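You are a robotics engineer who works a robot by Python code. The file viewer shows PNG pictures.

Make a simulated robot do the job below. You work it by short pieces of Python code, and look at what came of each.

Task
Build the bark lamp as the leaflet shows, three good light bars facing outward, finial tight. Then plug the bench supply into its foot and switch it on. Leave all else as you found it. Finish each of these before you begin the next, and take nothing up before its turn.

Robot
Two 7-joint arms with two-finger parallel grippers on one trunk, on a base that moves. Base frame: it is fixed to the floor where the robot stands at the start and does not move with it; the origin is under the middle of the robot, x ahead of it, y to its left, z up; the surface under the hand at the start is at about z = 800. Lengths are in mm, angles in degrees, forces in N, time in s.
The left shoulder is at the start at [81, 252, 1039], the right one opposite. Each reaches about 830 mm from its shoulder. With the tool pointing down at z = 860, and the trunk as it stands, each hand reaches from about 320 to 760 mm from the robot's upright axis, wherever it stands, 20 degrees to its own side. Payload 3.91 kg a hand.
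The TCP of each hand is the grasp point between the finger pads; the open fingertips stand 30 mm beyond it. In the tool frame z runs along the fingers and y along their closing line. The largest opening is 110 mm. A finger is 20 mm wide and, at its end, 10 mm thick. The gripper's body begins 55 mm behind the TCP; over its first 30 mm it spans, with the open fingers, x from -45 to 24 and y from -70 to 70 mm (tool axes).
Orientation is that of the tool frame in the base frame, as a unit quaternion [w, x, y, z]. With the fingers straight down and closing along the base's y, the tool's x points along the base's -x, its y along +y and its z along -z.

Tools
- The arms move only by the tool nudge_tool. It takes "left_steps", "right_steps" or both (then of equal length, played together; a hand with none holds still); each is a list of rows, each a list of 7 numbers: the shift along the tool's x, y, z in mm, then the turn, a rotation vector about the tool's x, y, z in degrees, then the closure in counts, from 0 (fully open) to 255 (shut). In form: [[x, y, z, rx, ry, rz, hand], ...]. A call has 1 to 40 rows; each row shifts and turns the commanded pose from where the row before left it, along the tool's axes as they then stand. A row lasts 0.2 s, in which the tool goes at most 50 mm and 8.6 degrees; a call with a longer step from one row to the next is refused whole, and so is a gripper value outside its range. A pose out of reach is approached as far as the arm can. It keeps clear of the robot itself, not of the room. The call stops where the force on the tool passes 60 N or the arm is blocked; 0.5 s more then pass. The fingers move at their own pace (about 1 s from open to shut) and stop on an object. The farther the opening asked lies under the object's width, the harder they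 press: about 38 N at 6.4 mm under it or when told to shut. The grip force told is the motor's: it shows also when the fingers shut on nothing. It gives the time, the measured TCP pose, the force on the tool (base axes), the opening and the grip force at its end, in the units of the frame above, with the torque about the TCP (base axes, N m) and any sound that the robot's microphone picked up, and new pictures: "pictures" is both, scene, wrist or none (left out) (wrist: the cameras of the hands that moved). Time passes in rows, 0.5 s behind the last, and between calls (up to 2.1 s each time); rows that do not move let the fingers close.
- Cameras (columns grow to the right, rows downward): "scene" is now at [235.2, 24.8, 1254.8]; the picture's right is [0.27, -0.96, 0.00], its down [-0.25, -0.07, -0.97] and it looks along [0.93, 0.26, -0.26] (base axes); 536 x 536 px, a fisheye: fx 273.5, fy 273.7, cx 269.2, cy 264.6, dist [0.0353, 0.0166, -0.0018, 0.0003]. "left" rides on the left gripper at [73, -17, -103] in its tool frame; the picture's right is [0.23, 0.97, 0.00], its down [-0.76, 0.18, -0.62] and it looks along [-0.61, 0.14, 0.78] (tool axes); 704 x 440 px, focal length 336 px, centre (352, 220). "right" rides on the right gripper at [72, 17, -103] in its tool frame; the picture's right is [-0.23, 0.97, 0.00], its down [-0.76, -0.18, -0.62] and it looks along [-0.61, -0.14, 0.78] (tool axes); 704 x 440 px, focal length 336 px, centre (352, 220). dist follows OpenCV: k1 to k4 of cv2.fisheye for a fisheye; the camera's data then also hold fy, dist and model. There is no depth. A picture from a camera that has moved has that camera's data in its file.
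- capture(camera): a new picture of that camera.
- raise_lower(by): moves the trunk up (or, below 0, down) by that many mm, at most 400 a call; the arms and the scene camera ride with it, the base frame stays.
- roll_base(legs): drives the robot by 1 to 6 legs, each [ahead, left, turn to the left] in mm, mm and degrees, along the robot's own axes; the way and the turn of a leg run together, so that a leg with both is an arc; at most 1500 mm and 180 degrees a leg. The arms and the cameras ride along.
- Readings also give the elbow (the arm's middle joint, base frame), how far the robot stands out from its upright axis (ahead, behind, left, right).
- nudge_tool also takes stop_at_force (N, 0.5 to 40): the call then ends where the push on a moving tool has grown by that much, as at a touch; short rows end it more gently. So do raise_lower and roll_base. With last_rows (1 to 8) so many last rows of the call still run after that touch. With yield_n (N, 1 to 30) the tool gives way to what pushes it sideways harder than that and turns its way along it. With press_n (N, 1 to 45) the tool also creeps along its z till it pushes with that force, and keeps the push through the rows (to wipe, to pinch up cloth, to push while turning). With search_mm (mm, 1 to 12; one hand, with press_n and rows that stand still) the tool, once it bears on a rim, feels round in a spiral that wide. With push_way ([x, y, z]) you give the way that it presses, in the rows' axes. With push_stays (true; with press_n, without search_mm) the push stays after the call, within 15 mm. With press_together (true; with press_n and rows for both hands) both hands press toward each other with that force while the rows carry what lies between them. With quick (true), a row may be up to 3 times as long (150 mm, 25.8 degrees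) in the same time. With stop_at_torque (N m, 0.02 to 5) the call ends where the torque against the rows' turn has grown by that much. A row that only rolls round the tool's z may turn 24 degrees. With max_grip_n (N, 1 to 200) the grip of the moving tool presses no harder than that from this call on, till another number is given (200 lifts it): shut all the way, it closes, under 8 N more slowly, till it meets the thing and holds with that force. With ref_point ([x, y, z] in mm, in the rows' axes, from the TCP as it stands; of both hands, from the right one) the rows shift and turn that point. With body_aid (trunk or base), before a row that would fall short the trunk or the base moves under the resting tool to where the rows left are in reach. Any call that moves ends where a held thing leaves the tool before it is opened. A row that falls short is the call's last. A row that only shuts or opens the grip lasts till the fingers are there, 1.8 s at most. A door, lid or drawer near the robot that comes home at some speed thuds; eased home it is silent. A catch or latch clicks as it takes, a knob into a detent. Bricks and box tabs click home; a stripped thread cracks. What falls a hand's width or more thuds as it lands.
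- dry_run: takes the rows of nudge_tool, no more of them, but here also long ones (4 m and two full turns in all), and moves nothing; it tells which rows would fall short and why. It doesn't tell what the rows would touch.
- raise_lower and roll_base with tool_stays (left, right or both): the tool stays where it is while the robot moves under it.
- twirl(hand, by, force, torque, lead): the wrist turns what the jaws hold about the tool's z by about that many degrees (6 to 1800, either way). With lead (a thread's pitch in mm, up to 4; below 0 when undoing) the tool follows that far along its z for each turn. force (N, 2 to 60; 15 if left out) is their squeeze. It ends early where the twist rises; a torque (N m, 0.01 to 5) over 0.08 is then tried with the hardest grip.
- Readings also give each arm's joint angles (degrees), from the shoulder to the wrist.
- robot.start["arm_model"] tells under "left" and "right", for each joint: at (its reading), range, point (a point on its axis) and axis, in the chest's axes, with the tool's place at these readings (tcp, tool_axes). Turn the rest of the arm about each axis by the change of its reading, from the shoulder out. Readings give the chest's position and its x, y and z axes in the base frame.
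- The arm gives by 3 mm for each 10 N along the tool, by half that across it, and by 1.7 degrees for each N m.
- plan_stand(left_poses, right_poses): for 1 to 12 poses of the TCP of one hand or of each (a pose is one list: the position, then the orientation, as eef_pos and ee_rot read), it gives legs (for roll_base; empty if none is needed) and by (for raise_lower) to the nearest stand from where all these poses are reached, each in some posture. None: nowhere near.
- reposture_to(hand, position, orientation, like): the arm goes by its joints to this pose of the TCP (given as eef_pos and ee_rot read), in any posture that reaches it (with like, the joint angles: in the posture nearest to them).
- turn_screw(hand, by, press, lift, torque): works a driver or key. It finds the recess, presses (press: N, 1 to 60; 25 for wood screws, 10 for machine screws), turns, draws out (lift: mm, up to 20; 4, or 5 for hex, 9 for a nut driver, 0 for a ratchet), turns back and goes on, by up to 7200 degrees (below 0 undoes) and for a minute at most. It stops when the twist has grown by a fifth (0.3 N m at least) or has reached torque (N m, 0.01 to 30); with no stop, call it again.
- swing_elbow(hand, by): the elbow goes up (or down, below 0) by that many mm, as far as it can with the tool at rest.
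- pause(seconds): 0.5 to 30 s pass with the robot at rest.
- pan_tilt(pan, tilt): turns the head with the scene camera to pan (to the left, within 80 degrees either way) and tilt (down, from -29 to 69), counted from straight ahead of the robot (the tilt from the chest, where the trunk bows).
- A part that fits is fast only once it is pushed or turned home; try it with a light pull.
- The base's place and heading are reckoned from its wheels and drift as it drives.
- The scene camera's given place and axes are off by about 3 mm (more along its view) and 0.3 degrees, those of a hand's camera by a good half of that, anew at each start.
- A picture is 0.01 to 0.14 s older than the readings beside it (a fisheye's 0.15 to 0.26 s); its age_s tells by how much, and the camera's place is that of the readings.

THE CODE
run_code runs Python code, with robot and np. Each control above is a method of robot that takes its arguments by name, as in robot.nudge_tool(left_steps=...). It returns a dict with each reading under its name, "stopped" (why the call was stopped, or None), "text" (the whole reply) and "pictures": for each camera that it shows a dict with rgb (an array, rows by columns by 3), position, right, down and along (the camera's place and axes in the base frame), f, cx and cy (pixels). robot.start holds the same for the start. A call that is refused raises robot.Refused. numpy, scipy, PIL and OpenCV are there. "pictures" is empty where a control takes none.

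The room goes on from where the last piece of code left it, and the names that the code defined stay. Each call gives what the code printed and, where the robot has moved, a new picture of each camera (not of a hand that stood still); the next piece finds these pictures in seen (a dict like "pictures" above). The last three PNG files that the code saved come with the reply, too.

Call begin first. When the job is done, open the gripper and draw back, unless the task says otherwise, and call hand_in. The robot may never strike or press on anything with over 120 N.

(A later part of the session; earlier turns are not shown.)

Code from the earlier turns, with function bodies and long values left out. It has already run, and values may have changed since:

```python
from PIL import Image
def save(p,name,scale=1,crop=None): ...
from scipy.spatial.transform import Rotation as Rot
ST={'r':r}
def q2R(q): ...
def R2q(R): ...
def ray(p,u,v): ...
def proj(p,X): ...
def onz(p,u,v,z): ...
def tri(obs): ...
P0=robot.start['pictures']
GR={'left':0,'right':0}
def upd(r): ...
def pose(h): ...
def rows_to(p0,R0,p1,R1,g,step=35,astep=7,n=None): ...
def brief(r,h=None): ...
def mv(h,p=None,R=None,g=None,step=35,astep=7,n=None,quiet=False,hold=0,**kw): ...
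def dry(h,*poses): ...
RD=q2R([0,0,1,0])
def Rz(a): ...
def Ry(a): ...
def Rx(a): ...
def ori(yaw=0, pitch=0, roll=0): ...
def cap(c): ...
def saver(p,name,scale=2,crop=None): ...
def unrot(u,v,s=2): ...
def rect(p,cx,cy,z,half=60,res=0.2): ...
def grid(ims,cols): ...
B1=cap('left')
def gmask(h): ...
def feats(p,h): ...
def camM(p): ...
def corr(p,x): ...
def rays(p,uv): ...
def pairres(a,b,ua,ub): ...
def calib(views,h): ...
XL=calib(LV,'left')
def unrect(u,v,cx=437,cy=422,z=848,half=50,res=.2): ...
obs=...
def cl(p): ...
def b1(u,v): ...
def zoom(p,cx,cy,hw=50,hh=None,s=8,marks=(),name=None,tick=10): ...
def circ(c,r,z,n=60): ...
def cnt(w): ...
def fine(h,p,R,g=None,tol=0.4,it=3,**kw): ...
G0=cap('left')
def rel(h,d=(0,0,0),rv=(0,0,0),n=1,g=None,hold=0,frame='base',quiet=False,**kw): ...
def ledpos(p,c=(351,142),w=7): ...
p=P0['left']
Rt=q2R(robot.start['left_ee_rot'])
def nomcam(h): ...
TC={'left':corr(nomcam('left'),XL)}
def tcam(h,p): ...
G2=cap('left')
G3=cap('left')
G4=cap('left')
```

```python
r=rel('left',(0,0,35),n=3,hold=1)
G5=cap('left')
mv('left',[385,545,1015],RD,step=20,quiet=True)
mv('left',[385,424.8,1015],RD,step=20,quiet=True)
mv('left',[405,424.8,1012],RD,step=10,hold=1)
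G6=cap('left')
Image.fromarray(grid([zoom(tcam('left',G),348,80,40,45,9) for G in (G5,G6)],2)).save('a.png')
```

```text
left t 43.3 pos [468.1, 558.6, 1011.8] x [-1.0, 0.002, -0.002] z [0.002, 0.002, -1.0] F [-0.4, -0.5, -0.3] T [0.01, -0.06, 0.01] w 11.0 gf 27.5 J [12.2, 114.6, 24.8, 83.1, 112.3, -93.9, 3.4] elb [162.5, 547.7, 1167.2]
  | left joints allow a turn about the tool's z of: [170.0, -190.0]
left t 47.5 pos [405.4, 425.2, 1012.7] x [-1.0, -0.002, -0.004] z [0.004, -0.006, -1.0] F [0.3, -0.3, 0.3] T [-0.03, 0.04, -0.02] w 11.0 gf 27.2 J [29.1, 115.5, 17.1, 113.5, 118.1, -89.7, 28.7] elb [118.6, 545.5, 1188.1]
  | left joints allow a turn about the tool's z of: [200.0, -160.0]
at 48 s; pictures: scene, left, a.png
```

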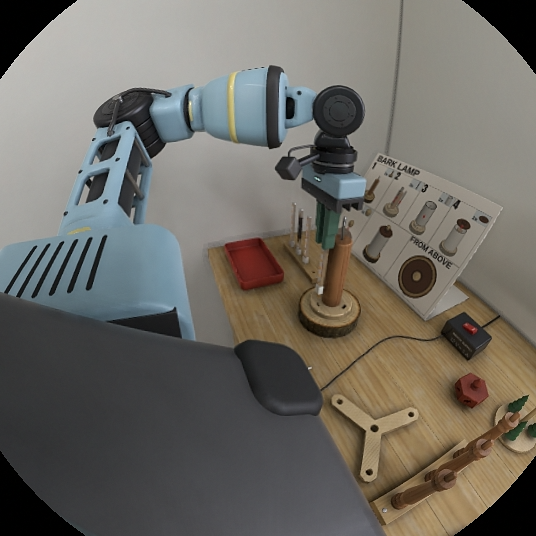

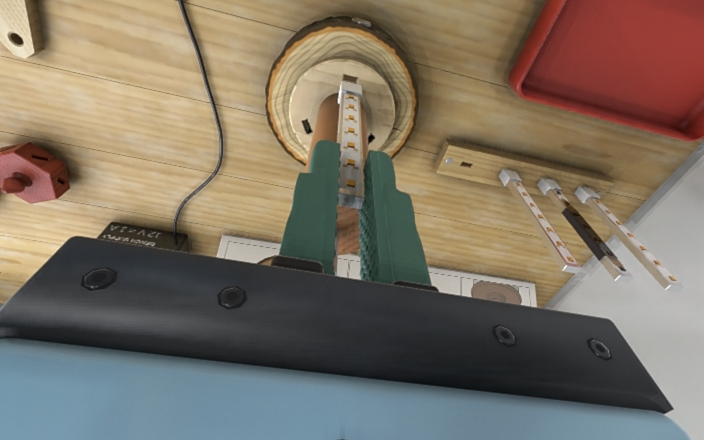

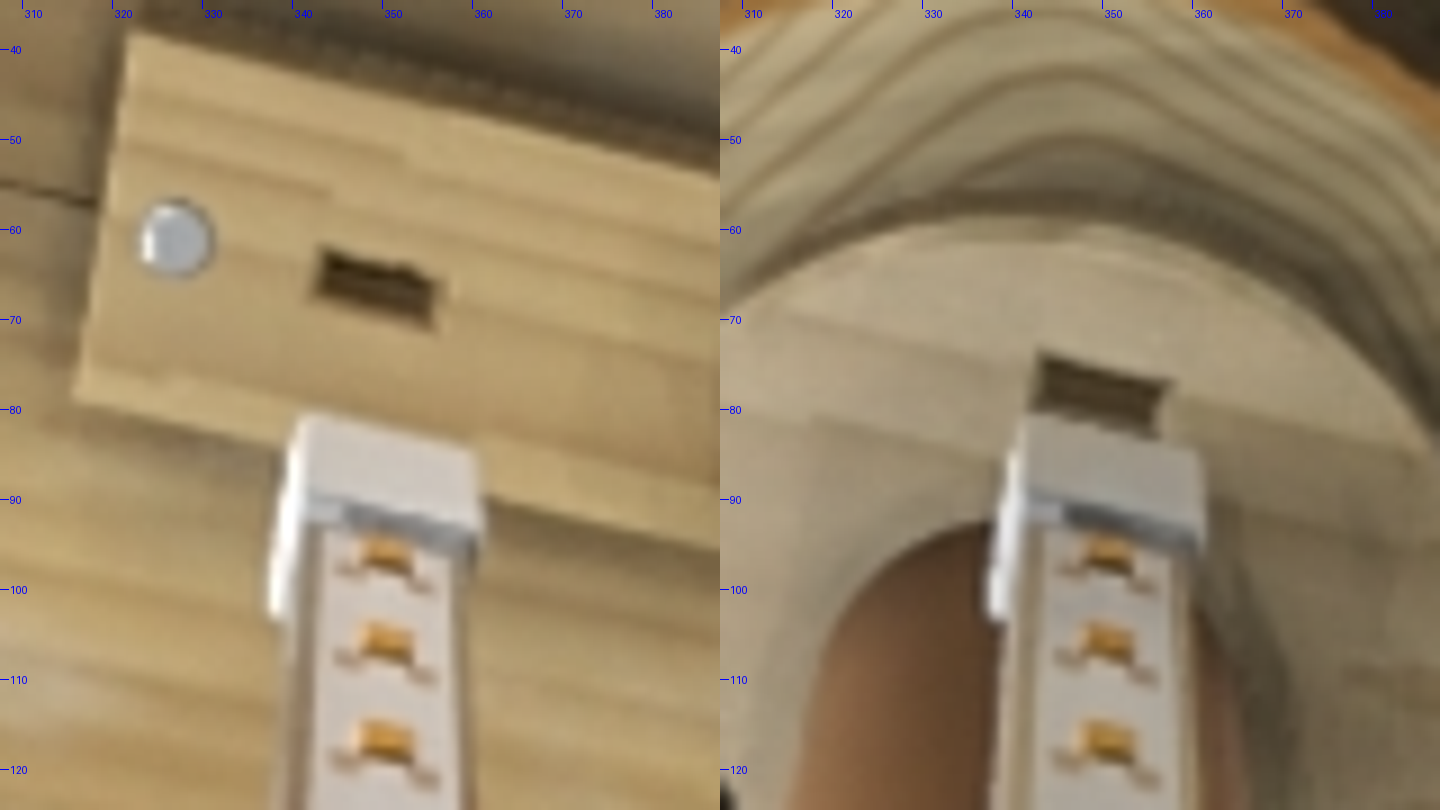

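```python
T=TC['left']
print('rack G4 near',onz(T,349,75.2,977-811),'G5 near',onz(T,350,63.5,1012-811),'G5 c',onz(T,349.5,66.6,1012-811))
print('foot near',onz(T,350.5,75.2,1012.3-837))
print('shoe',onz(T,341,80.7,141),onz(T,359.7,85,141))
print('screw',[onz(T,u,v,z-812) for u,v,z in [(321.3,82.7,952),(323.7,72.6,977),(327,61,1012)]])
# slots from G6 + earlier views
obs2={'F':(350,78.4),'R':(307.5,126.5)}
for k in obs2:
    print(k,tri([(cl(p),*proj(p,unrect(u,v))) for p,u,v in obs[k]]+[(cl(G6),*obs2[k])]))
for G,uv in [(B1,(142,72)),(G0,(188,22)),(G2,(166.5,35)),(G4,(185,27))]:
    print(onz(cl(G),*uv,837))
print(tri([(cl(p),*proj(p,unrect(u,v))) for p,u,v in obs['L']]+[(cl(G),*uv) for G,uv in [(B1,(142,72)),(G0,(188,22)),(G2,(166.5,35)),(G4,(185,27))]]))
```

```text
rack G4 near [  0.78  -0.59 166.  ] G5 near [  0.68   0.21 201.  ] G5 c [ -1.79   0.32 201.  ]
foot near [ -1.46   1.08 175.3 ]
shoe [  2.76  -6.64 141.  ] [  2.77   6.68 141.  ]
screw [array([ -1.23, -19.73, 140.  ]), array([ -1.27, -19.59, 165.  ]), array([ -1.35, -18.95, 200.  ])]
F (array([409.24, 425.  , 837.17]), [array([ 0.9, -1.2]), array([0.3, 0.8]), array([2. , 1.2]), array([-1. ,  0.1]), array([ 0.1, -0.2]), array([-0.5, -0.5])])
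R (array([455.52, 397.61, 838.83]), [array([-1.3,  0.5]), array([ 0.9, -1.1]), array([0.1, 0.7]), array([ 0.2, -0. ]), array([-1. , -0.3])])
[457.25 448.96 837.  ]
[455.7  449.51 837.  ]
[455.36 449.5  837.  ]
[454.16 449.79 837.  ]
(array([455.39, 450.71, 838.65]), [array([0.4, 0.4]), array([0. , 1.7]), array([-1.5,  1.8]), array([ 1. , -1.4]), array([0.9, 0.3]), array([1. , 1.1]), array([0.7, 3.1])])
at 48 s; pictures: none, as the robot has not moved
```

```python
p,R=pose('left')
rv=np.degrees(Rot.from_matrix(RD@R.T).as_rotvec());print(rv)
# keep the bar tip where it is while levelling, then add the correction
tip=np.array([-2,0,150.]); d=R@tip-RD@tip+np.array([2.0,1.1,-9])
r=rel('left',d,rv,n=2,hold=2)
G7=cap('left')
Image.fromarray(grid([zoom(tcam('left',G),348,80,25,20,14) for G in (G4,G7)],2)).save('a.png')
```

```text
[ 0.34  0.23 -0.11]
left t 48.4 pos [406.8, 424.9, 1001.7] x [-1.0, -0.004, -0.0] z [-0.0, 0.008, -1.0] F [0.2, -0.1, -0.4] T [-0.01, 0.03, -0.01] w 11.0 gf 26.6 J [27.7, 115.8, 16.8, 113.8, 117.1, -88.6, 28.9] elb [126.5, 545.5, 1187.4]
  | left joints allow a turn about the tool's z of: [200.0, -160.0]
at 48 s; pictures: scene, left, a.png
```

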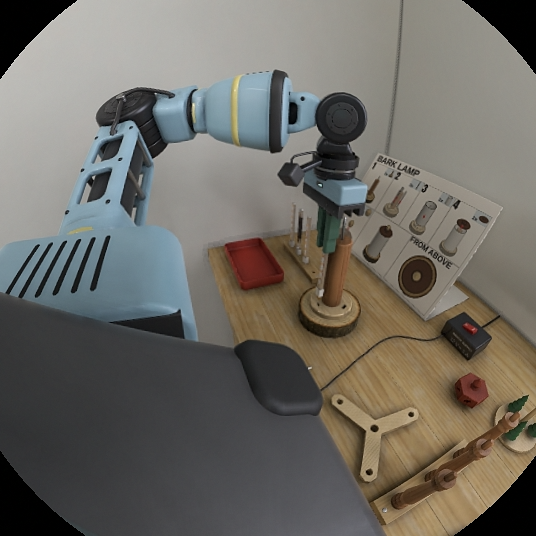

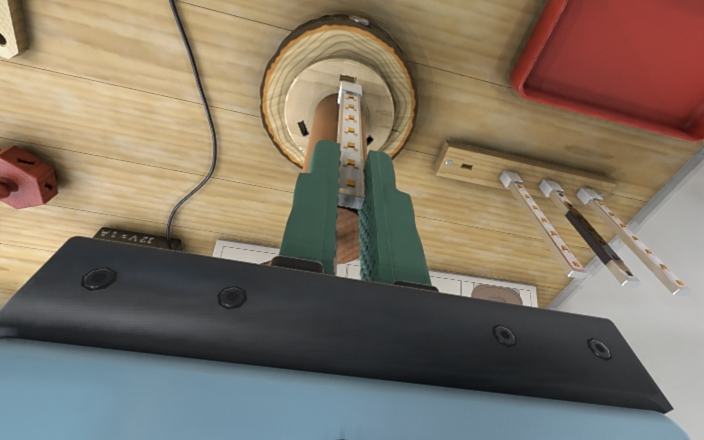

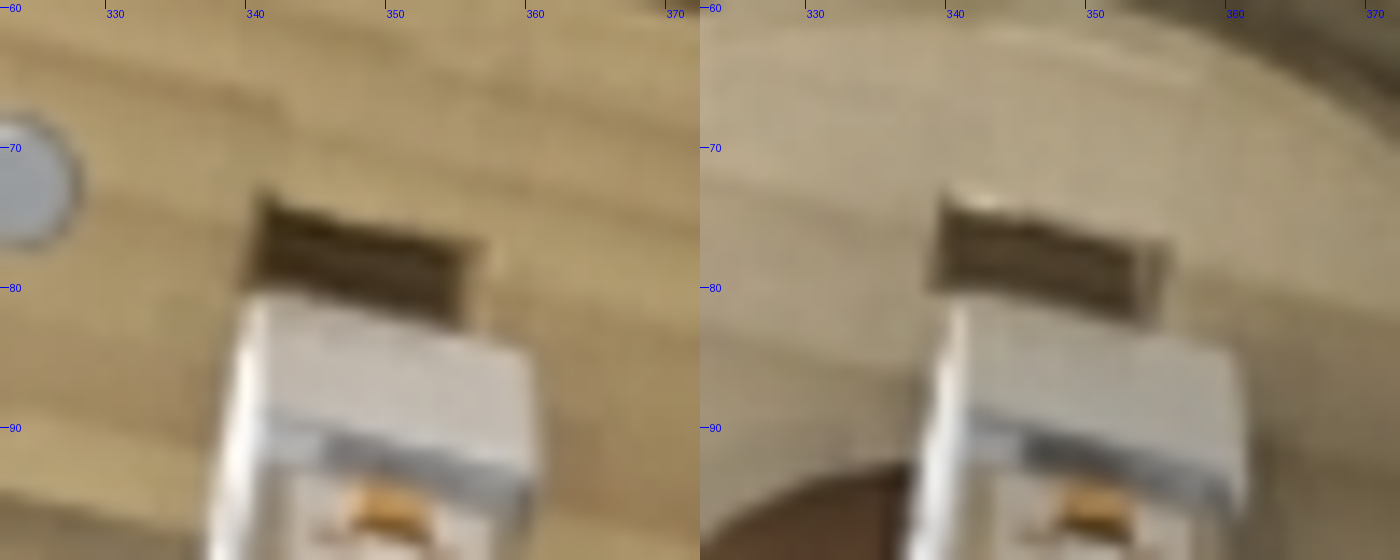

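```python
r=rel('left',(0,-0.9,0),hold=1,quiet=True)
r=rel('left',(0,0,-27),n=18,stop_at_force=4)
G8=cap('left')
Image.fromarray(grid([zoom(tcam('left',G),348,80,40,40,9) for G in (G3,G8)],2)).save('a.png')
```

```text
left t 52.3 pos [408.1, 424.0, 985.5] x [-1.0, -0.006, -0.0] z [-0.0, 0.004, -1.0] F [0.7, -0.3, -1.6] T [0.0, -0.04, 0.04] w 11.0 gf 27.5 J [26.6, 114.8, 15.8, 115.4, 115.3, -86.6, 29.8] elb [124.6, 553.7, 1182.0]
STOPPED stopped in row 14 (left hand): the force on the tool changed by as much as was asked; the commanded pose now lies on the row's line, as far along as the tool got
  | left joints allow a turn about the tool's z of: [200.0, -160.0]
at 52 s; pictures: scene, left, a.png
```

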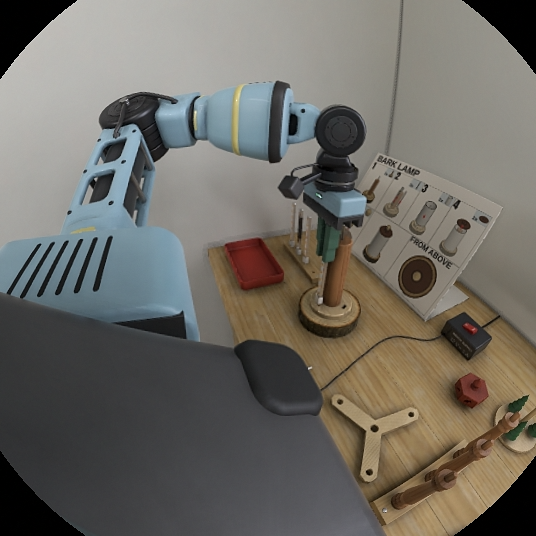

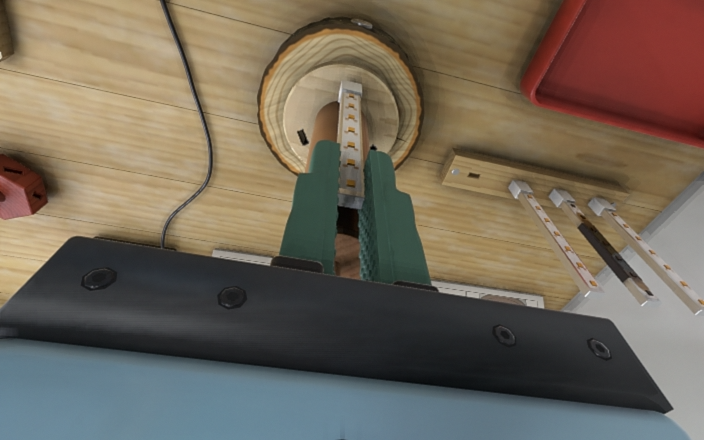

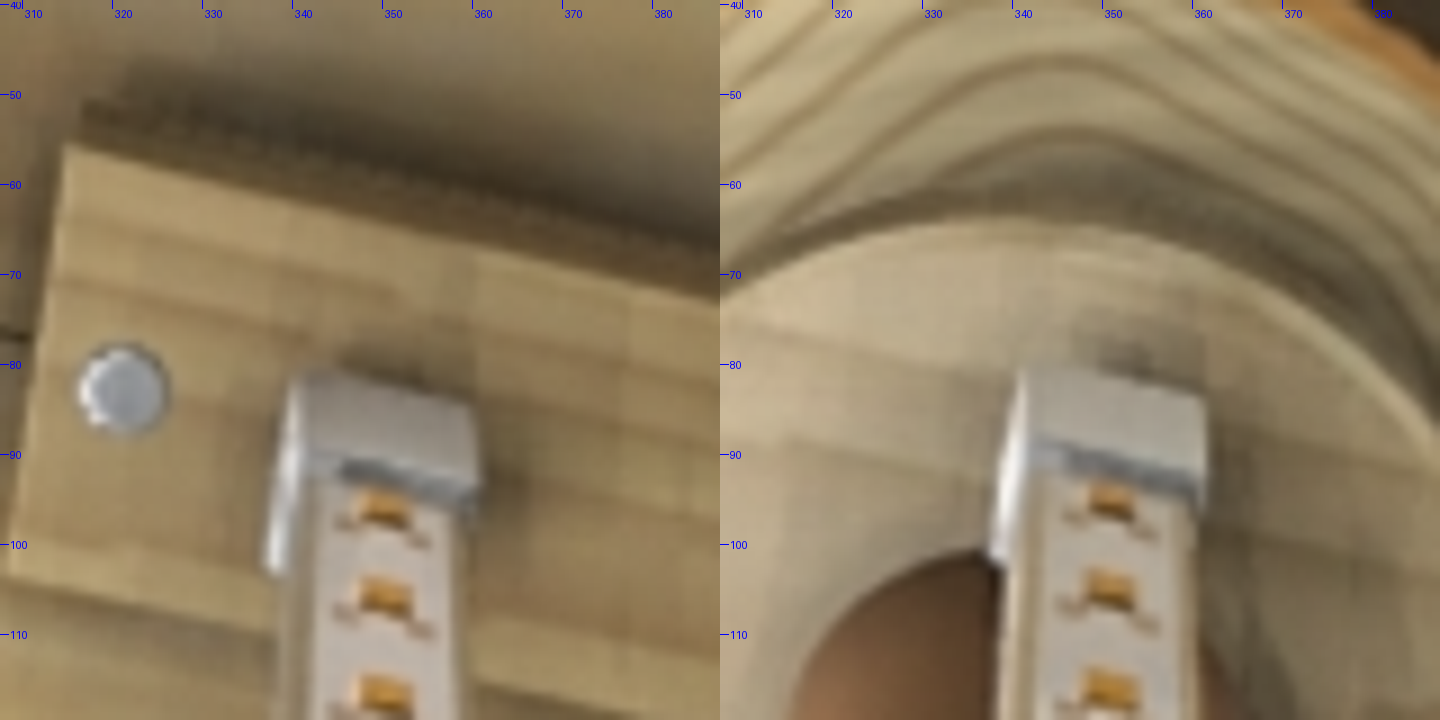

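```python
for i in range(6):
    r=rel('left',(0,0,-2),n=2,hold=2,stop_at_force=12)
    if r['stopped'] or r['left_wrist_force'][2]>15: break
G9=cap('left')
Image.fromarray(grid([zoom(tcam('left',G),348,80,40,40,9) for G in (G8,G9)],2)).save('a.png')
```

```text
left t 53.2 pos [408.1, 423.9, 985.5] x [-1.0, -0.006, -0.0] z [-0.0, 0.006, -1.0] F [-0.7, 0.4, 1.9] T [0.04, -0.06, 0.02] w 11.0 gf 27.3 J [26.5, 114.8, 15.9, 115.3, 115.3, -86.5, 29.8] elb [126.6, 553.7, 1182.9]
  | left joints allow a turn about the tool's z of: [200.0, -160.0]
left t 54.2 pos [407.3, 424.6, 984.0] x [-1.0, -0.006, -0.006] z [0.006, 0.008, -1.0] F [0.1, -0.2, 6.2] T [0.03, -0.08, 0.04] w 11.0 gf 27.6 J [26.6, 114.7, 15.7, 115.5, 115.0, -86.4, 29.9] elb [125.6, 552.7, 1181.8]
  | left joints allow a turn about the tool's z of: [200.0, -160.0]
left t 55.2 pos [408.7, 423.5, 983.2] x [-1.0, -0.006, -0.004] z [0.004, 0.01, -1.0] F [0.3, 0.4, 8.0] T [0.05, 0.03, -0.03] w 11.0 gf 27.6 J [26.4, 114.8, 15.8, 115.6, 115.0, -86.3, 30.0] elb [128.4, 550.8, 1183.2]
  | left joints allow a turn about the tool's z of: [200.0, -160.0]
left t 56.4 pos [408.0, 424.9, 979.7] x [-1.0, -0.002, -0.006] z [0.006, 0.006, -1.0] F [1.1, 0.2, 6.2] T [0.01, -0.1, 0.0] w 11.0 gf 26.6 J [26.7, 114.2, 15.3, 116.0, 114.5, -86.1, 30.1] elb [126.4, 552.4, 1176.1]
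  | left joints allow a turn about the tool's z of: [200.0, -160.0]
left t 57.4 pos [407.4, 423.5, 979.5] x [-1.0, -0.004, -0.004] z [0.004, 0.01, -1.0] F [-0.7, 0.2, 8.3] T [0.07, -0.03, 0.0] w 11.0 gf 27.2 J [26.3, 114.4, 15.4, 116.0, 114.4, -85.8, 30.2] elb [127.6, 553.4, 1174.7]
  | left joints allow a turn about the tool's z of: [200.0, -160.0] / heard: snap
left t 58.4 pos [407.6, 423.8, 979.5] x [-1.0, -0.004, -0.002] z [0.002, 0.008, -1.0] F [-0.7, 0.4, 12.2] T [0.01, 0.08, 0.0] w 11.0 gf 27.3 J [26.1, 114.4, 15.4, 115.8, 114.5, -85.8, 30.0] elb [127.6, 553.4, 1174.7]
  | left joints allow a turn about the tool's z of: [200.0, -160.0]
at 58 s; pictures: scene, left, a.png
```

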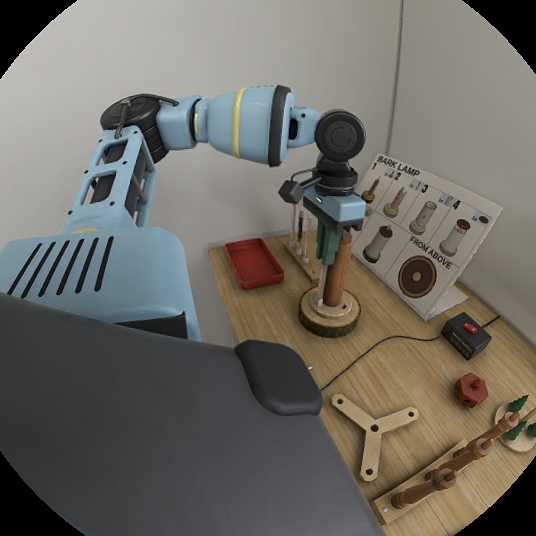

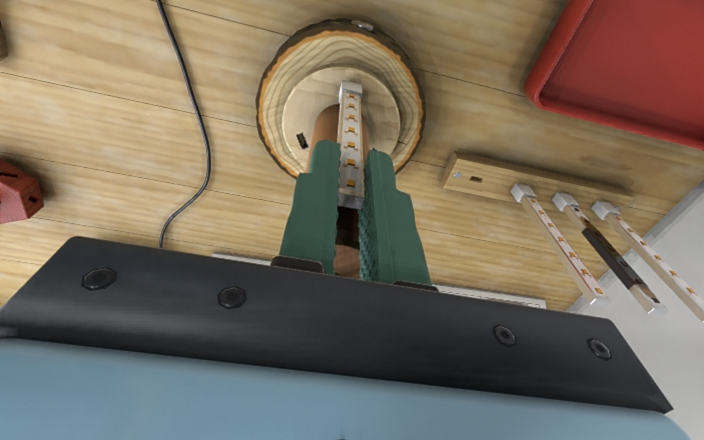

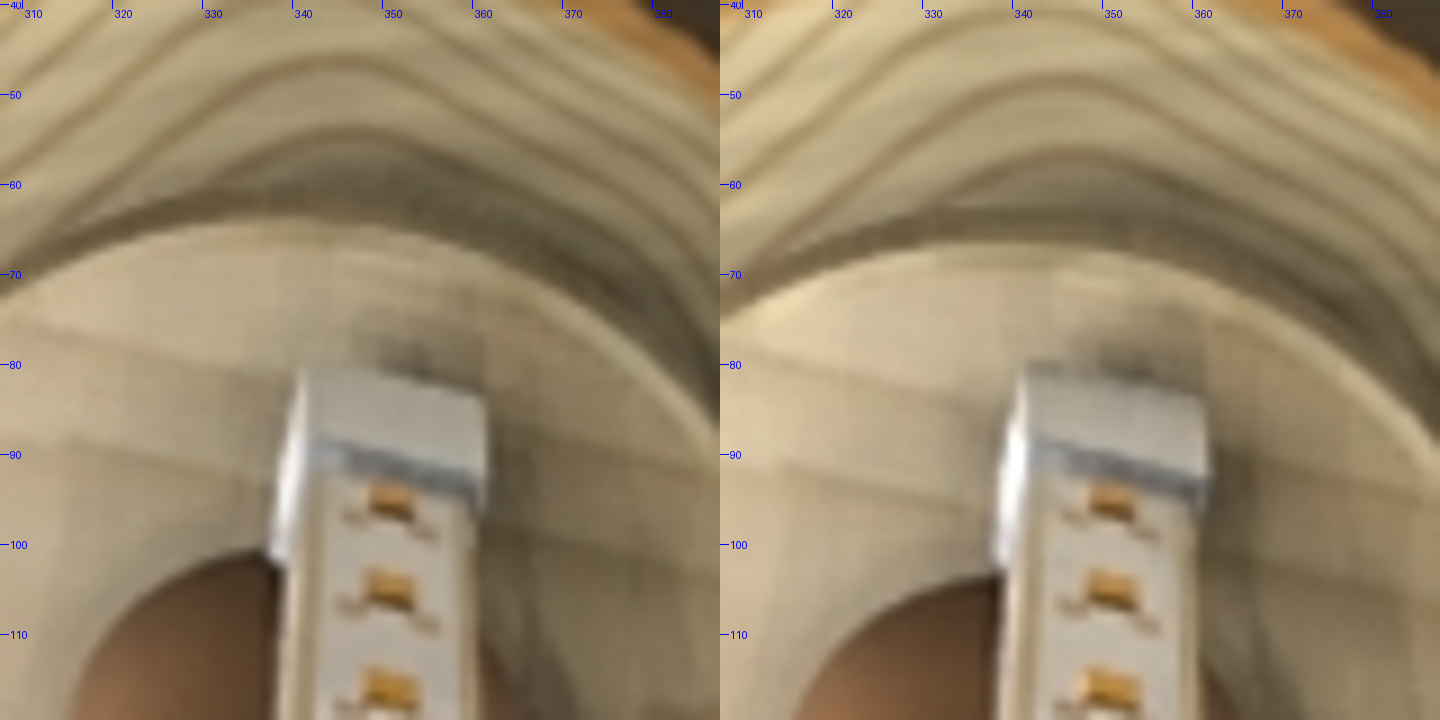

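```python
r=rel('left',(0,0,-1.5),n=2,hold=2)
r=rel('left',(0,0,5),n=3,hold=2)
r=rel('left',(0,0,1.5),n=2,hold=2)
```

```text
left t 59.2 pos [406.9, 423.5, 979.5] x [-1.0, -0.006, -0.008] z [0.008, 0.008, -1.0] F [0.4, 1.0, 14.6] T [0.06, 0.01, 0.01] w 11.0 gf 27.5 J [26.5, 114.2, 15.3, 116.1, 114.2, -85.8, 30.3] elb [127.3, 554.0, 1177.6]
  | left joints allow a turn about the tool's z of: [200.0, -160.0]
left t 60.3 pos [407.2, 423.8, 979.5] x [-1.0, -0.006, -0.006] z [0.006, 0.006, -1.0] F [0.1, -0.8, 4.8] T [0.03, -0.07, 0.01] w 11.0 gf 27.4 J [26.6, 114.2, 15.3, 116.0, 114.4, -85.9, 30.2] elb [127.3, 554.0, 1177.6]
  | left joints allow a turn about the tool's z of: [200.0, -160.0]
left t 61.2 pos [407.0, 423.9, 979.5] x [-1.0, -0.006, -0.006] z [0.006, 0.006, -1.0] F [2.0, 0.2, 2.3] T [0.01, -0.2, 0.02] w 11.0 gf 27.4 J [26.8, 114.0, 15.2, 116.1, 114.3, -86.0, 30.2] elb [125.8, 554.7, 1178.1]
  | left joints allow a turn about the tool's z of: [200.0, -160.0]
at 61 s; pictures: scene
```

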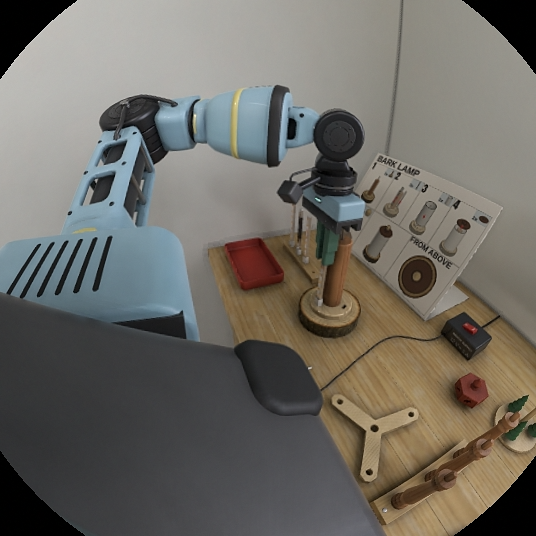

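```python
r=rel('left',(0,0,2),n=2,hold=2)
r=rel('left',(0,0,-0.7),hold=1)
r=rel('left',g=cnt(26),hold=1)
r=rel('left',(-4,0,45),n=4)
G10=cap('left')
mv('left',[400,425,1060],RD,cnt(36),quiet=True)
mv('left',[469,603,1060],RD,quiet=True)
mv('left',[469,603,985],RD,hold=2)
G0=cap('left')
save(G10,'a.png',2)
_=zoom(tcam('left',G0),348,130,60,70,7,name='b.png')
```

```text
left t 62.1 pos [407.5, 424.0, 979.5] x [-1.0, -0.004, -0.002] z [0.002, 0.006, -1.0] F [0.5, -0.1, -2.3] T [-0.04, -0.1, 0.03] w 11.0 gf 27.2 J [26.5, 114.3, 15.4, 115.9, 114.5, -86.0, 30.1] elb [125.1, 551.5, 1176.5]
  | left joints allow a turn about the tool's z of: [200.0, -160.0]
left t 62.6 pos [408.8, 423.8, 979.4] x [-1.0, -0.004, -0.004] z [0.004, 0.004, -1.0] F [0.7, -0.7, -2.7] T [-0.07, -0.15, 0.02] w 11.0 gf 26.7 J [26.7, 114.1, 15.2, 116.0, 114.4, -86.1, 30.1] elb [125.2, 554.6, 1177.6]
  | left joints allow a turn about the tool's z of: [200.0, -160.0]
left t 63.4 pos [407.4, 424.5, 981.0] x [-1.0, -0.004, -0.004] z [0.004, 0.004, -1.0] F [0.2, 0.3, 0.7] T [-0.05, 0.0, 0.02] w 25.9 gf 0.1 J [26.7, 114.1, 15.3, 115.9, 114.5, -86.2, 30.1] elb [127.1, 550.5, 1180.8]
  | left joints allow a turn about the tool's z of: [200.0, -160.0]
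left t 64.6 pos [405.1, 423.4, 1025.4] x [-1.0, -0.004, -0.006] z [0.006, 0.004, -1.0] F [-0.6, -0.1, -0.6] T [-0.02, -0.02, -0.02] w 25.9 gf 0.0 J [29.6, 116.8, 18.0, 112.7, 119.3, -91.0, 28.5] elb [119.4, 544.8, 1193.2]
  | left joints allow a turn about the tool's z of: [200.0, -160.0]
left t 68.2 pos [470.9, 602.4, 984.4] x [-1.0, -0.004, -0.004] z [0.004, 0.004, -1.0] F [-0.4, -0.1, 0.4] T [0.03, 0.0, -0.01] w 36.1 gf 0.1 J [10.3, 115.1, 18.9, 76.2, 113.7, -89.3, -4.5] elb [166.2, 549.7, 1166.9]
  | left joints allow a turn about the tool's z of: [170.0, -200.0]
at 68 s; pictures: scene, left, a.png, b.png
```

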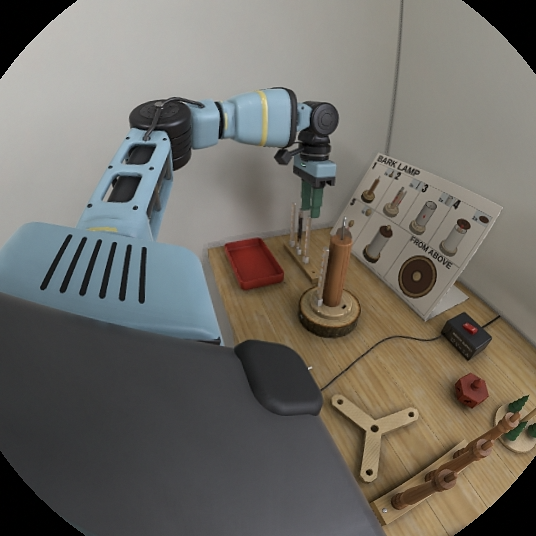

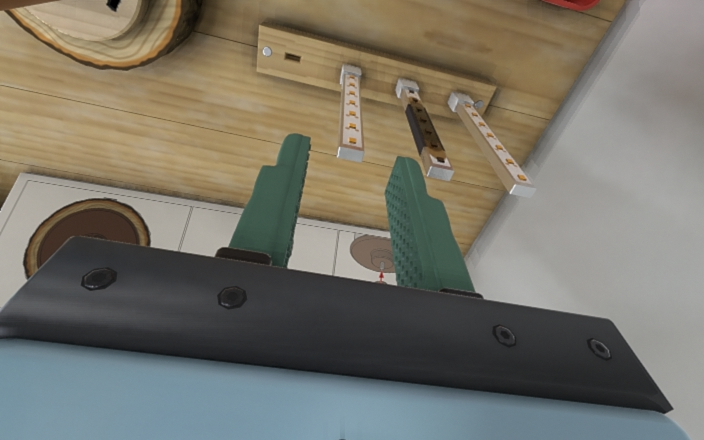

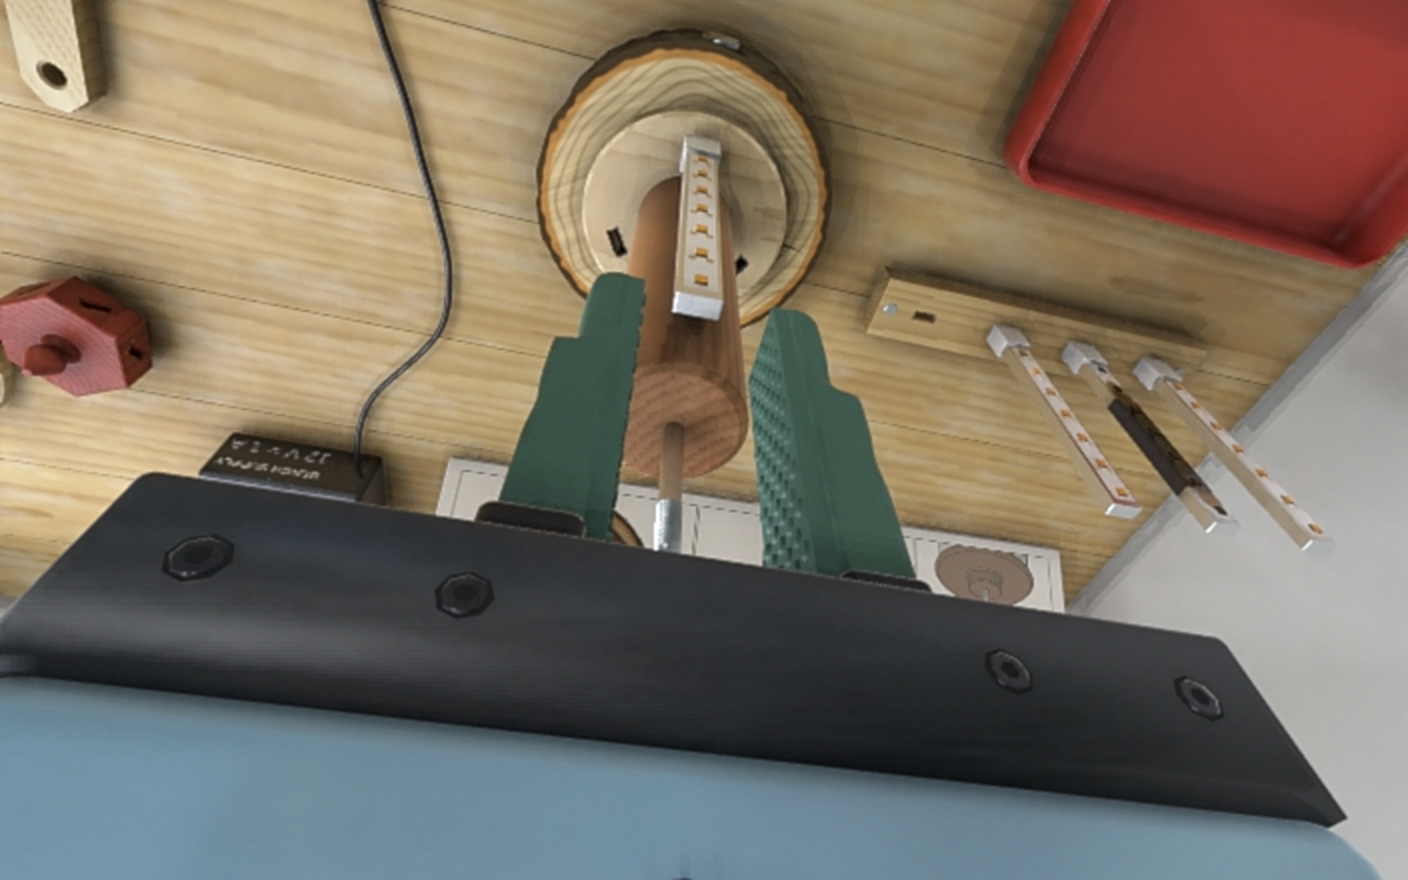

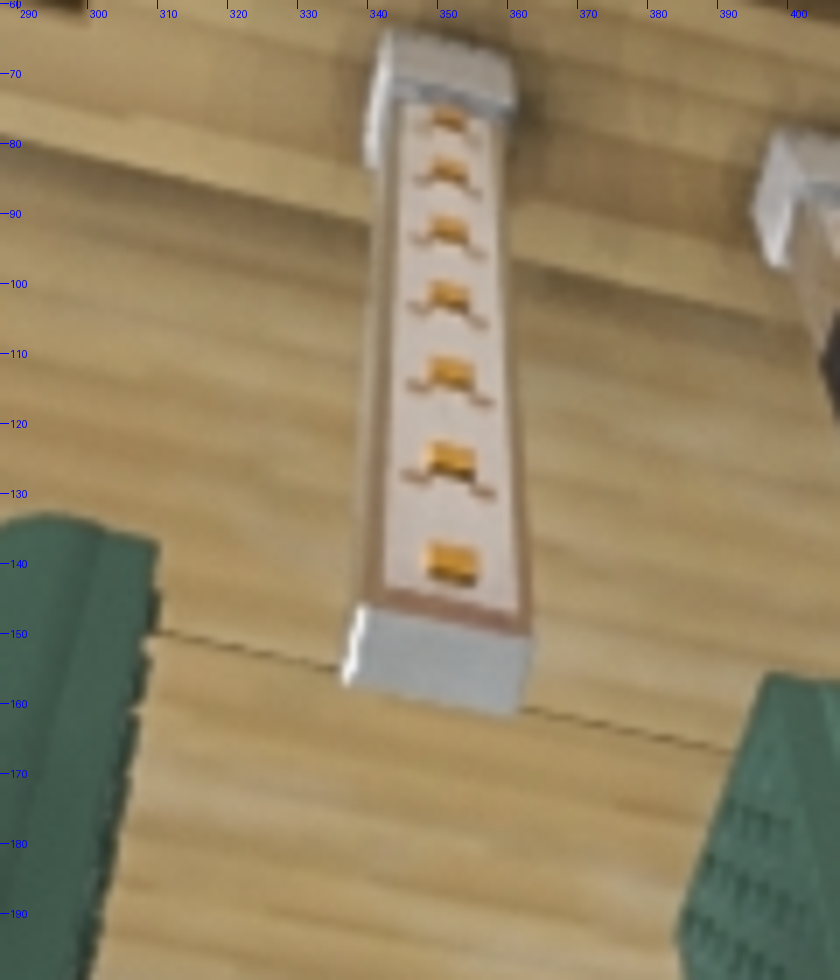

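```python
EST={}
def meas(h,r=None):
    r=r or ST['r']; return np.array(r[h+'_eef_pos'],float),q2R(r[h+'_ee_rot'])
def pose(h):
    if h not in EST: EST[h]=meas(h)
    return EST[h][0].copy(),EST[h][1].copy()
def nud(h,rows,**kw):
    p,R=pose(h)
    r=upd(robot.nudge_tool(**{h+'_steps':rows},**kw))
    for w in rows:
        p=p+R@np.array(w[:3]); R=R@Rot.from_rotvec(np.radians(w[3:6])).as_matrix()
    pm,Rm=meas(h); dr=Rot.from_matrix(Rm@R.T).as_rotvec()
    kp=1 if (r['stopped'] or np.linalg.norm(pm-p)>3 or any(k in kw for k in('press_n','yield_n','ref_point'))) else 0.3
    kr=1 if np.degrees(np.linalg.norm(dr))>1 else 0.25
    EST[h]=(p+kp*(pm-p),Rot.from_rotvec(kr*dr).as_matrix()@R)
    return r
def other(r):
    upd(r); EST.clear(); return r
def brief(r,h=None):
    for hh in ([h] if h else ['left','right']):
        R=q2R(r[hh+'_ee_rot'])
        print(hh,'t',r['t'],'pos',r[hh+'_eef_pos'],'x',np.round(R[:,0],3).tolist(),'z',np.round(R[:,2],3).tolist(),'F',r[hh+'_wrist_force'],'T',r[hh+'_torque'],'w',r[hh+'_width'],'gf',r[hh+'_gripper_force'])
    if r['stopped']: print('  STOPPED',r['stopped'])
    extra=[l for l in r['text'].split('\n') if not any(l.startswith(k) for k in ('t:','left_','right_','trunk travel','robot x','stands out','chest ','head pan','stopped','left joints allow','right joints allow'))]
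    if extra: print('  |',' / '.join(extra))
def mv(h,p=None,R=None,g=None,step=35,astep=7,n=None,quiet=False,hold=0,**kw):
    p0,R0=pose(h)
    if p is None: p=p0
    if R is None: R=R0
    if g is not None: GR[h]=g
    rows=rows_to(p0,R0,p,R,GR[h],step,astep,n)+[[0,0,0,0,0,0,int(GR[h])]]*hold
    while rows:
        r=nud(h,rows[:40],**kw); rows=rows[40:]
        if r['stopped']: break
    if not quiet or r['stopped'] or 'heard' in r['text']: brief(r,h)
    if r['stopped'] and not any(k in kw for k in('stop_at_force','stop_at_torque','press_n')): raise RuntimeError('stopped')
    return r
def rel(h,d=(0,0,0),rv=(0,0,0),n=1,g=None,hold=0,frame='base',quiet=False,**kw):
    p,R=pose(h)
    if g is not None: GR[h]=g
    d=np.array(d,float); rv=np.array(rv,float)
    if frame=='base': rows=rows_to(p,R,p+d,Rot.from_rotvec(np.radians(rv)).as_matrix()@R,GR[h],n=n)
    else: rows=[[*map(float,d/n),*map(float,rv/n),int(GR[h])]]*n
    r=nud(h,rows+[[0,0,0,0,0,0,int(GR[h])]]*hold,**kw)
    if not quiet or r['stopped'] or 'heard' in r['text']: brief(r,h)
    return r
def wcam(h,p):
    # world camera from the filtered tool pose, averaged with the picture's own pose
    pt,R=pose(h); T=TC[h]; q=dict(T); q['rgb']=p['rgb']
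    q['position']=pt+R@T['position']
    for k in('right','down','along'): q[k]=R@T[k]
    return q
def pickbar(uv):
    z=pose('left')[0][2]
    o=onz(TC['left'],*uv,z-944); print('top in tool',o)
    r=rel('left',(o[0]+2.9,o[1],z-952),frame='tool',n=3,stop_at_force=4)
    assert not r['stopped']
    r=rel('left',g=255,max_grip_n=30,hold=2); A=cap('left')
    r=rel('left',(0,0,25),n=8,stop_at_force=15); B=cap('left')
    return A,B
H3,H4=pickbar((350,153.7))
Image.fromarray(grid([zoom(tcam('left',G),348,80,25,20,14) for G in (G4,H4)],2)).save('a.png')
```

```text
top in tool [ 0.63  0.2  40.4 ]
left t 69.8 pos [467.6, 602.6, 953.1] x [-1.0, -0.004, -0.004] z [0.004, 0.002, -1.0] F [0.9, -0.1, 0.4] T [0.0, -0.02, -0.01] w 36.1 gf 0.2
left t 71.3 pos [467.6, 602.6, 953.0] x [-1.0, 0.0, -0.004] z [0.004, 0.002, -1.0] F [-0.7, -0.7, 0.0] T [0.01, -0.02, -0.03] w 11.0 gf 25.1
left t 73.3 pos [466.9, 602.3, 977.8] x [-1.0, 0.0, -0.004] z [0.004, 0.002, -1.0] F [-0.7, -0.2, -1.0] T [-0.02, -0.05, -0.02] w 11.0 gf 24.9
at 73 s; pictures: scene, left, a.png
```

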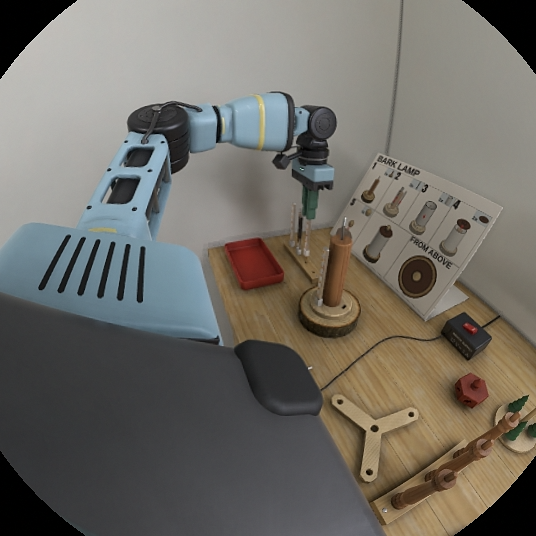

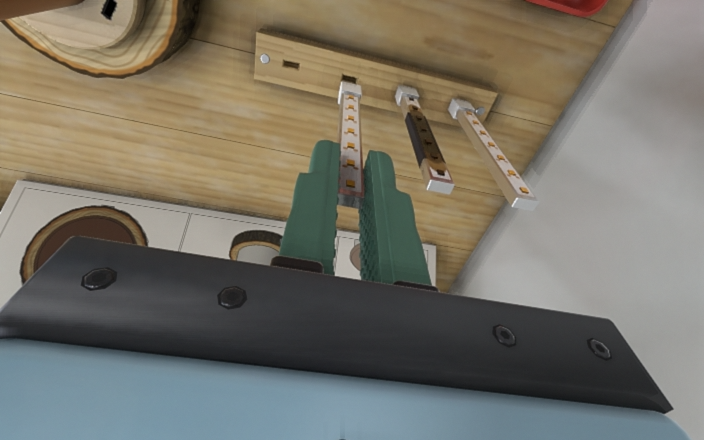

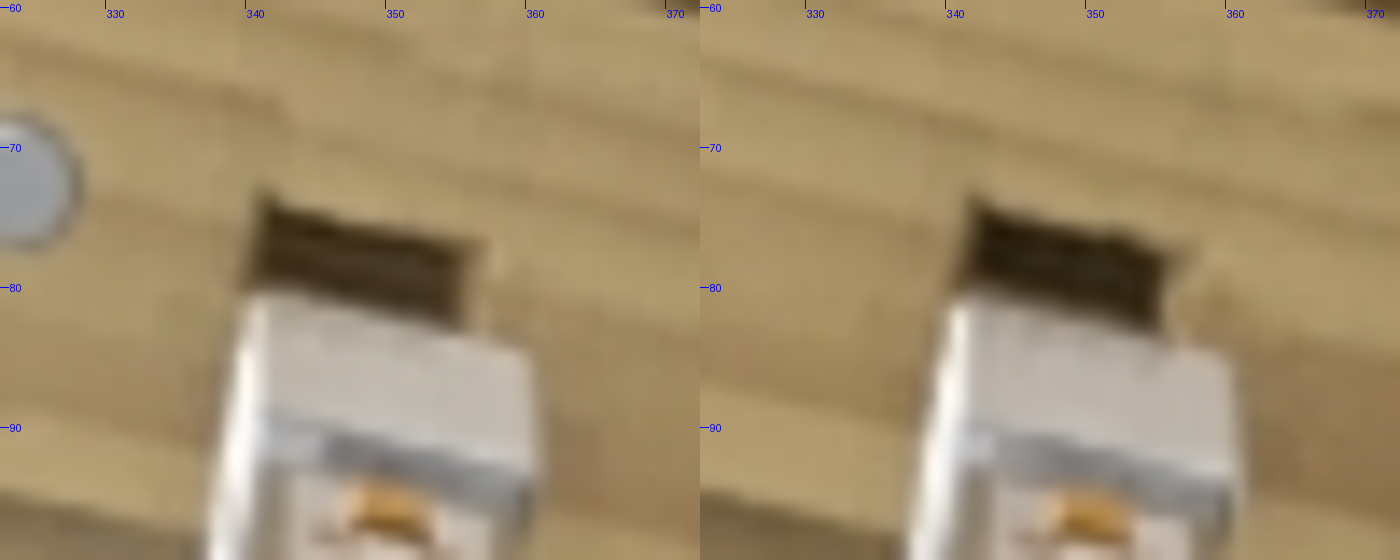

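```python
C=np.array([440.2,424.3])
def radial(a,r,z): return np.r_[C+r*np.array([np.cos(np.radians(a)),np.sin(np.radians(a))]),z]
mv('left',[467,600,1030],RD,quiet=True,step=20)
mv('left',[470,520,1030],ori(-60),quiet=True,step=20)
mv('left',radial(60,60,1030),ori(-120),quiet=True,step=20)
mv('left',radial(60,40,1012),ori(-120),step=10,hold=1,quiet=True)
mv('left',radial(60,34,1005),ori(-120),step=5,hold=2)
H6=cap('left')
Image.fromarray(grid([zoom(tcam('left',G),348,80,25,20,14) for G in (H4,H6)],2)).save('a.png')
```

```text
left t 80.8 pos [457.5, 454.9, 1005.7] x [0.502, 0.865, 0.0] z [0.0, 0.0, -1.0] F [0.6, 0.1, -0.6] T [0.0, -0.01, -0.02] w 11.0 gf 24.6
at 81 s; pictures: scene, left, a.png
```

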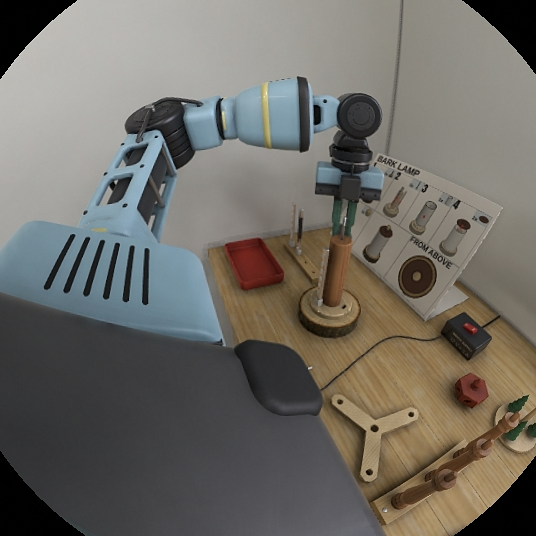

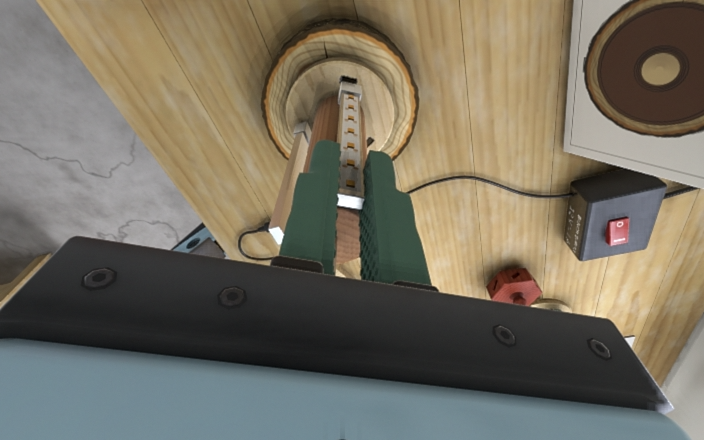

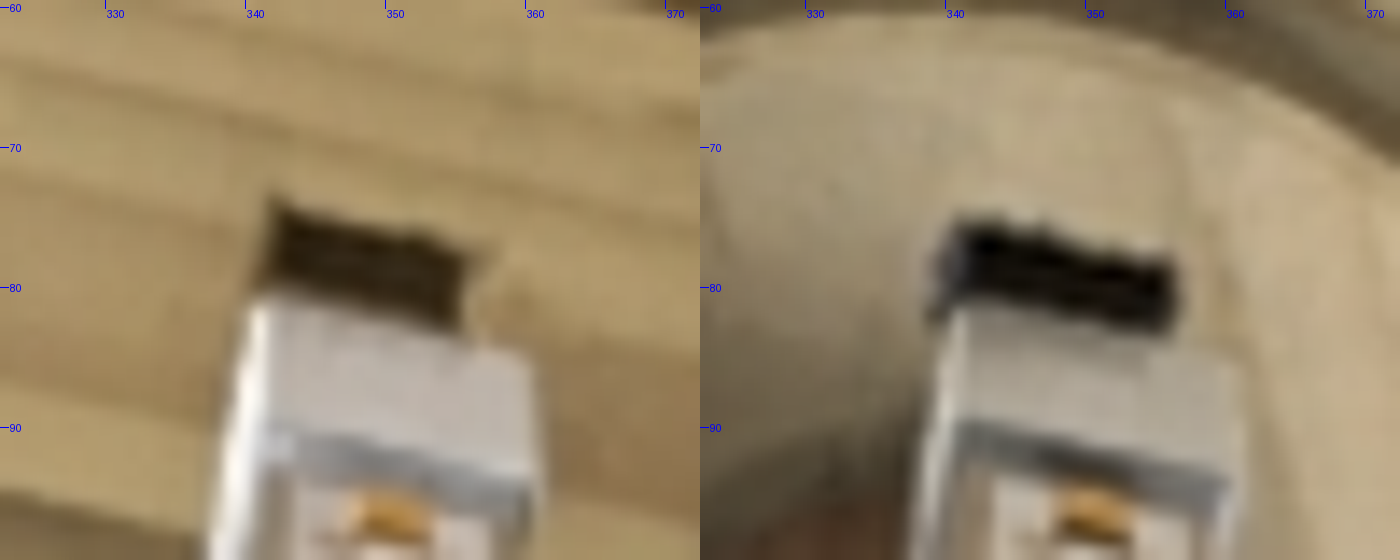

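```python
def insertbar(uv,ref):
    d=onz(T,*uv,166)-onz(T,*ref,166); print('corr',d)
    rel('left',(d[0],d[1],0),frame='tool',hold=1,quiet=True)
    A=cap('left')
    r=rel('left',(0,0,27),frame='tool',n=18,stop_at_force=4)
    if r['left_eef_pos'][2]>988: print('too high'); return A,cap('left')
    for i in range(9):
        r=rel('left',(0,0,2),frame='tool',n=2,hold=2,stop_at_force=12)
        if r['stopped'] or r['left_wrist_force'][2]>13: break
    return A,cap('left')
H7,H8=insertbar((348.3,76.3),(349.6,75.3))
Image.fromarray(grid([zoom(tcam('left',G),348,80,25,20,14) for G in (H7,H8)],2)).save('a.png')
```

```text
corr [-0.92 -0.81  0.  ]
left t 85.0 pos [454.9, 453.3, 984.3] x [0.502, 0.865, -0.003] z [-0.001, -0.003, -1.0] F [1.2, 0.6, -1.9] T [-0.02, 0.01, -0.03] w 11.0 gf 25.3
  STOPPED stopped in row 16 (left hand): the force on the tool changed by as much as was asked; the commanded pose now lies on the row's line, as far along as the tool got
left t 85.9 pos [455.2, 453.7, 984.3] x [0.504, 0.864, -0.007] z [-0.003, -0.006, -1.0] F [0.3, -0.7, 2.7] T [-0.12, 0.08, 0.03] w 11.0 gf 25.0
left t 86.9 pos [454.8, 453.2, 984.0] x [0.502, 0.865, -0.001] z [0.001, -0.002, -1.0] F [-0.3, 0.4, 5.4] T [0.01, 0.03, 0.01] w 11.0 gf 24.9
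left t 87.9 pos [454.8, 453.3, 985.3] x [0.502, 0.865, -0.003] z [-0.001, -0.003, -1.0] F [-0.7, -0.4, 7.1] T [-0.11, 0.09, -0.02] w 11.0 gf 25.4
left t 88.9 pos [455.4, 453.3, 984.7] x [0.502, 0.865, -0.003] z [-0.001, -0.003, -1.0] F [-0.7, -0.5, 8.9] T [-0.09, 0.1, -0.01] w 11.0 gf 25.2
left t 89.9 pos [455.5, 452.0, 980.8] x [0.502, 0.865, -0.003] z [-0.001, -0.003, -1.0] F [-0.9, -0.5, 7.5] T [-0.11, 0.12, 0.02] w 11.0 gf 24.5
  | heard: snap
left t 90.9 pos [455.4, 452.0, 980.3] x [0.502, 0.865, -0.003] z [-0.001, -0.003, -1.0] F [-0.6, -1.0, 9.2] T [-0.09, 0.12, 0.0] w 11.0 gf 25.2
left t 91.9 pos [455.3, 451.8, 980.3] x [0.502, 0.865, -0.002] z [0.002, -0.003, -1.0] F [-0.7, 0.3, 13.1] T [-0.05, 0.14, 0.01] w 11.0 gf 25.1
at 92 s; pictures: scene, left, a.png
```

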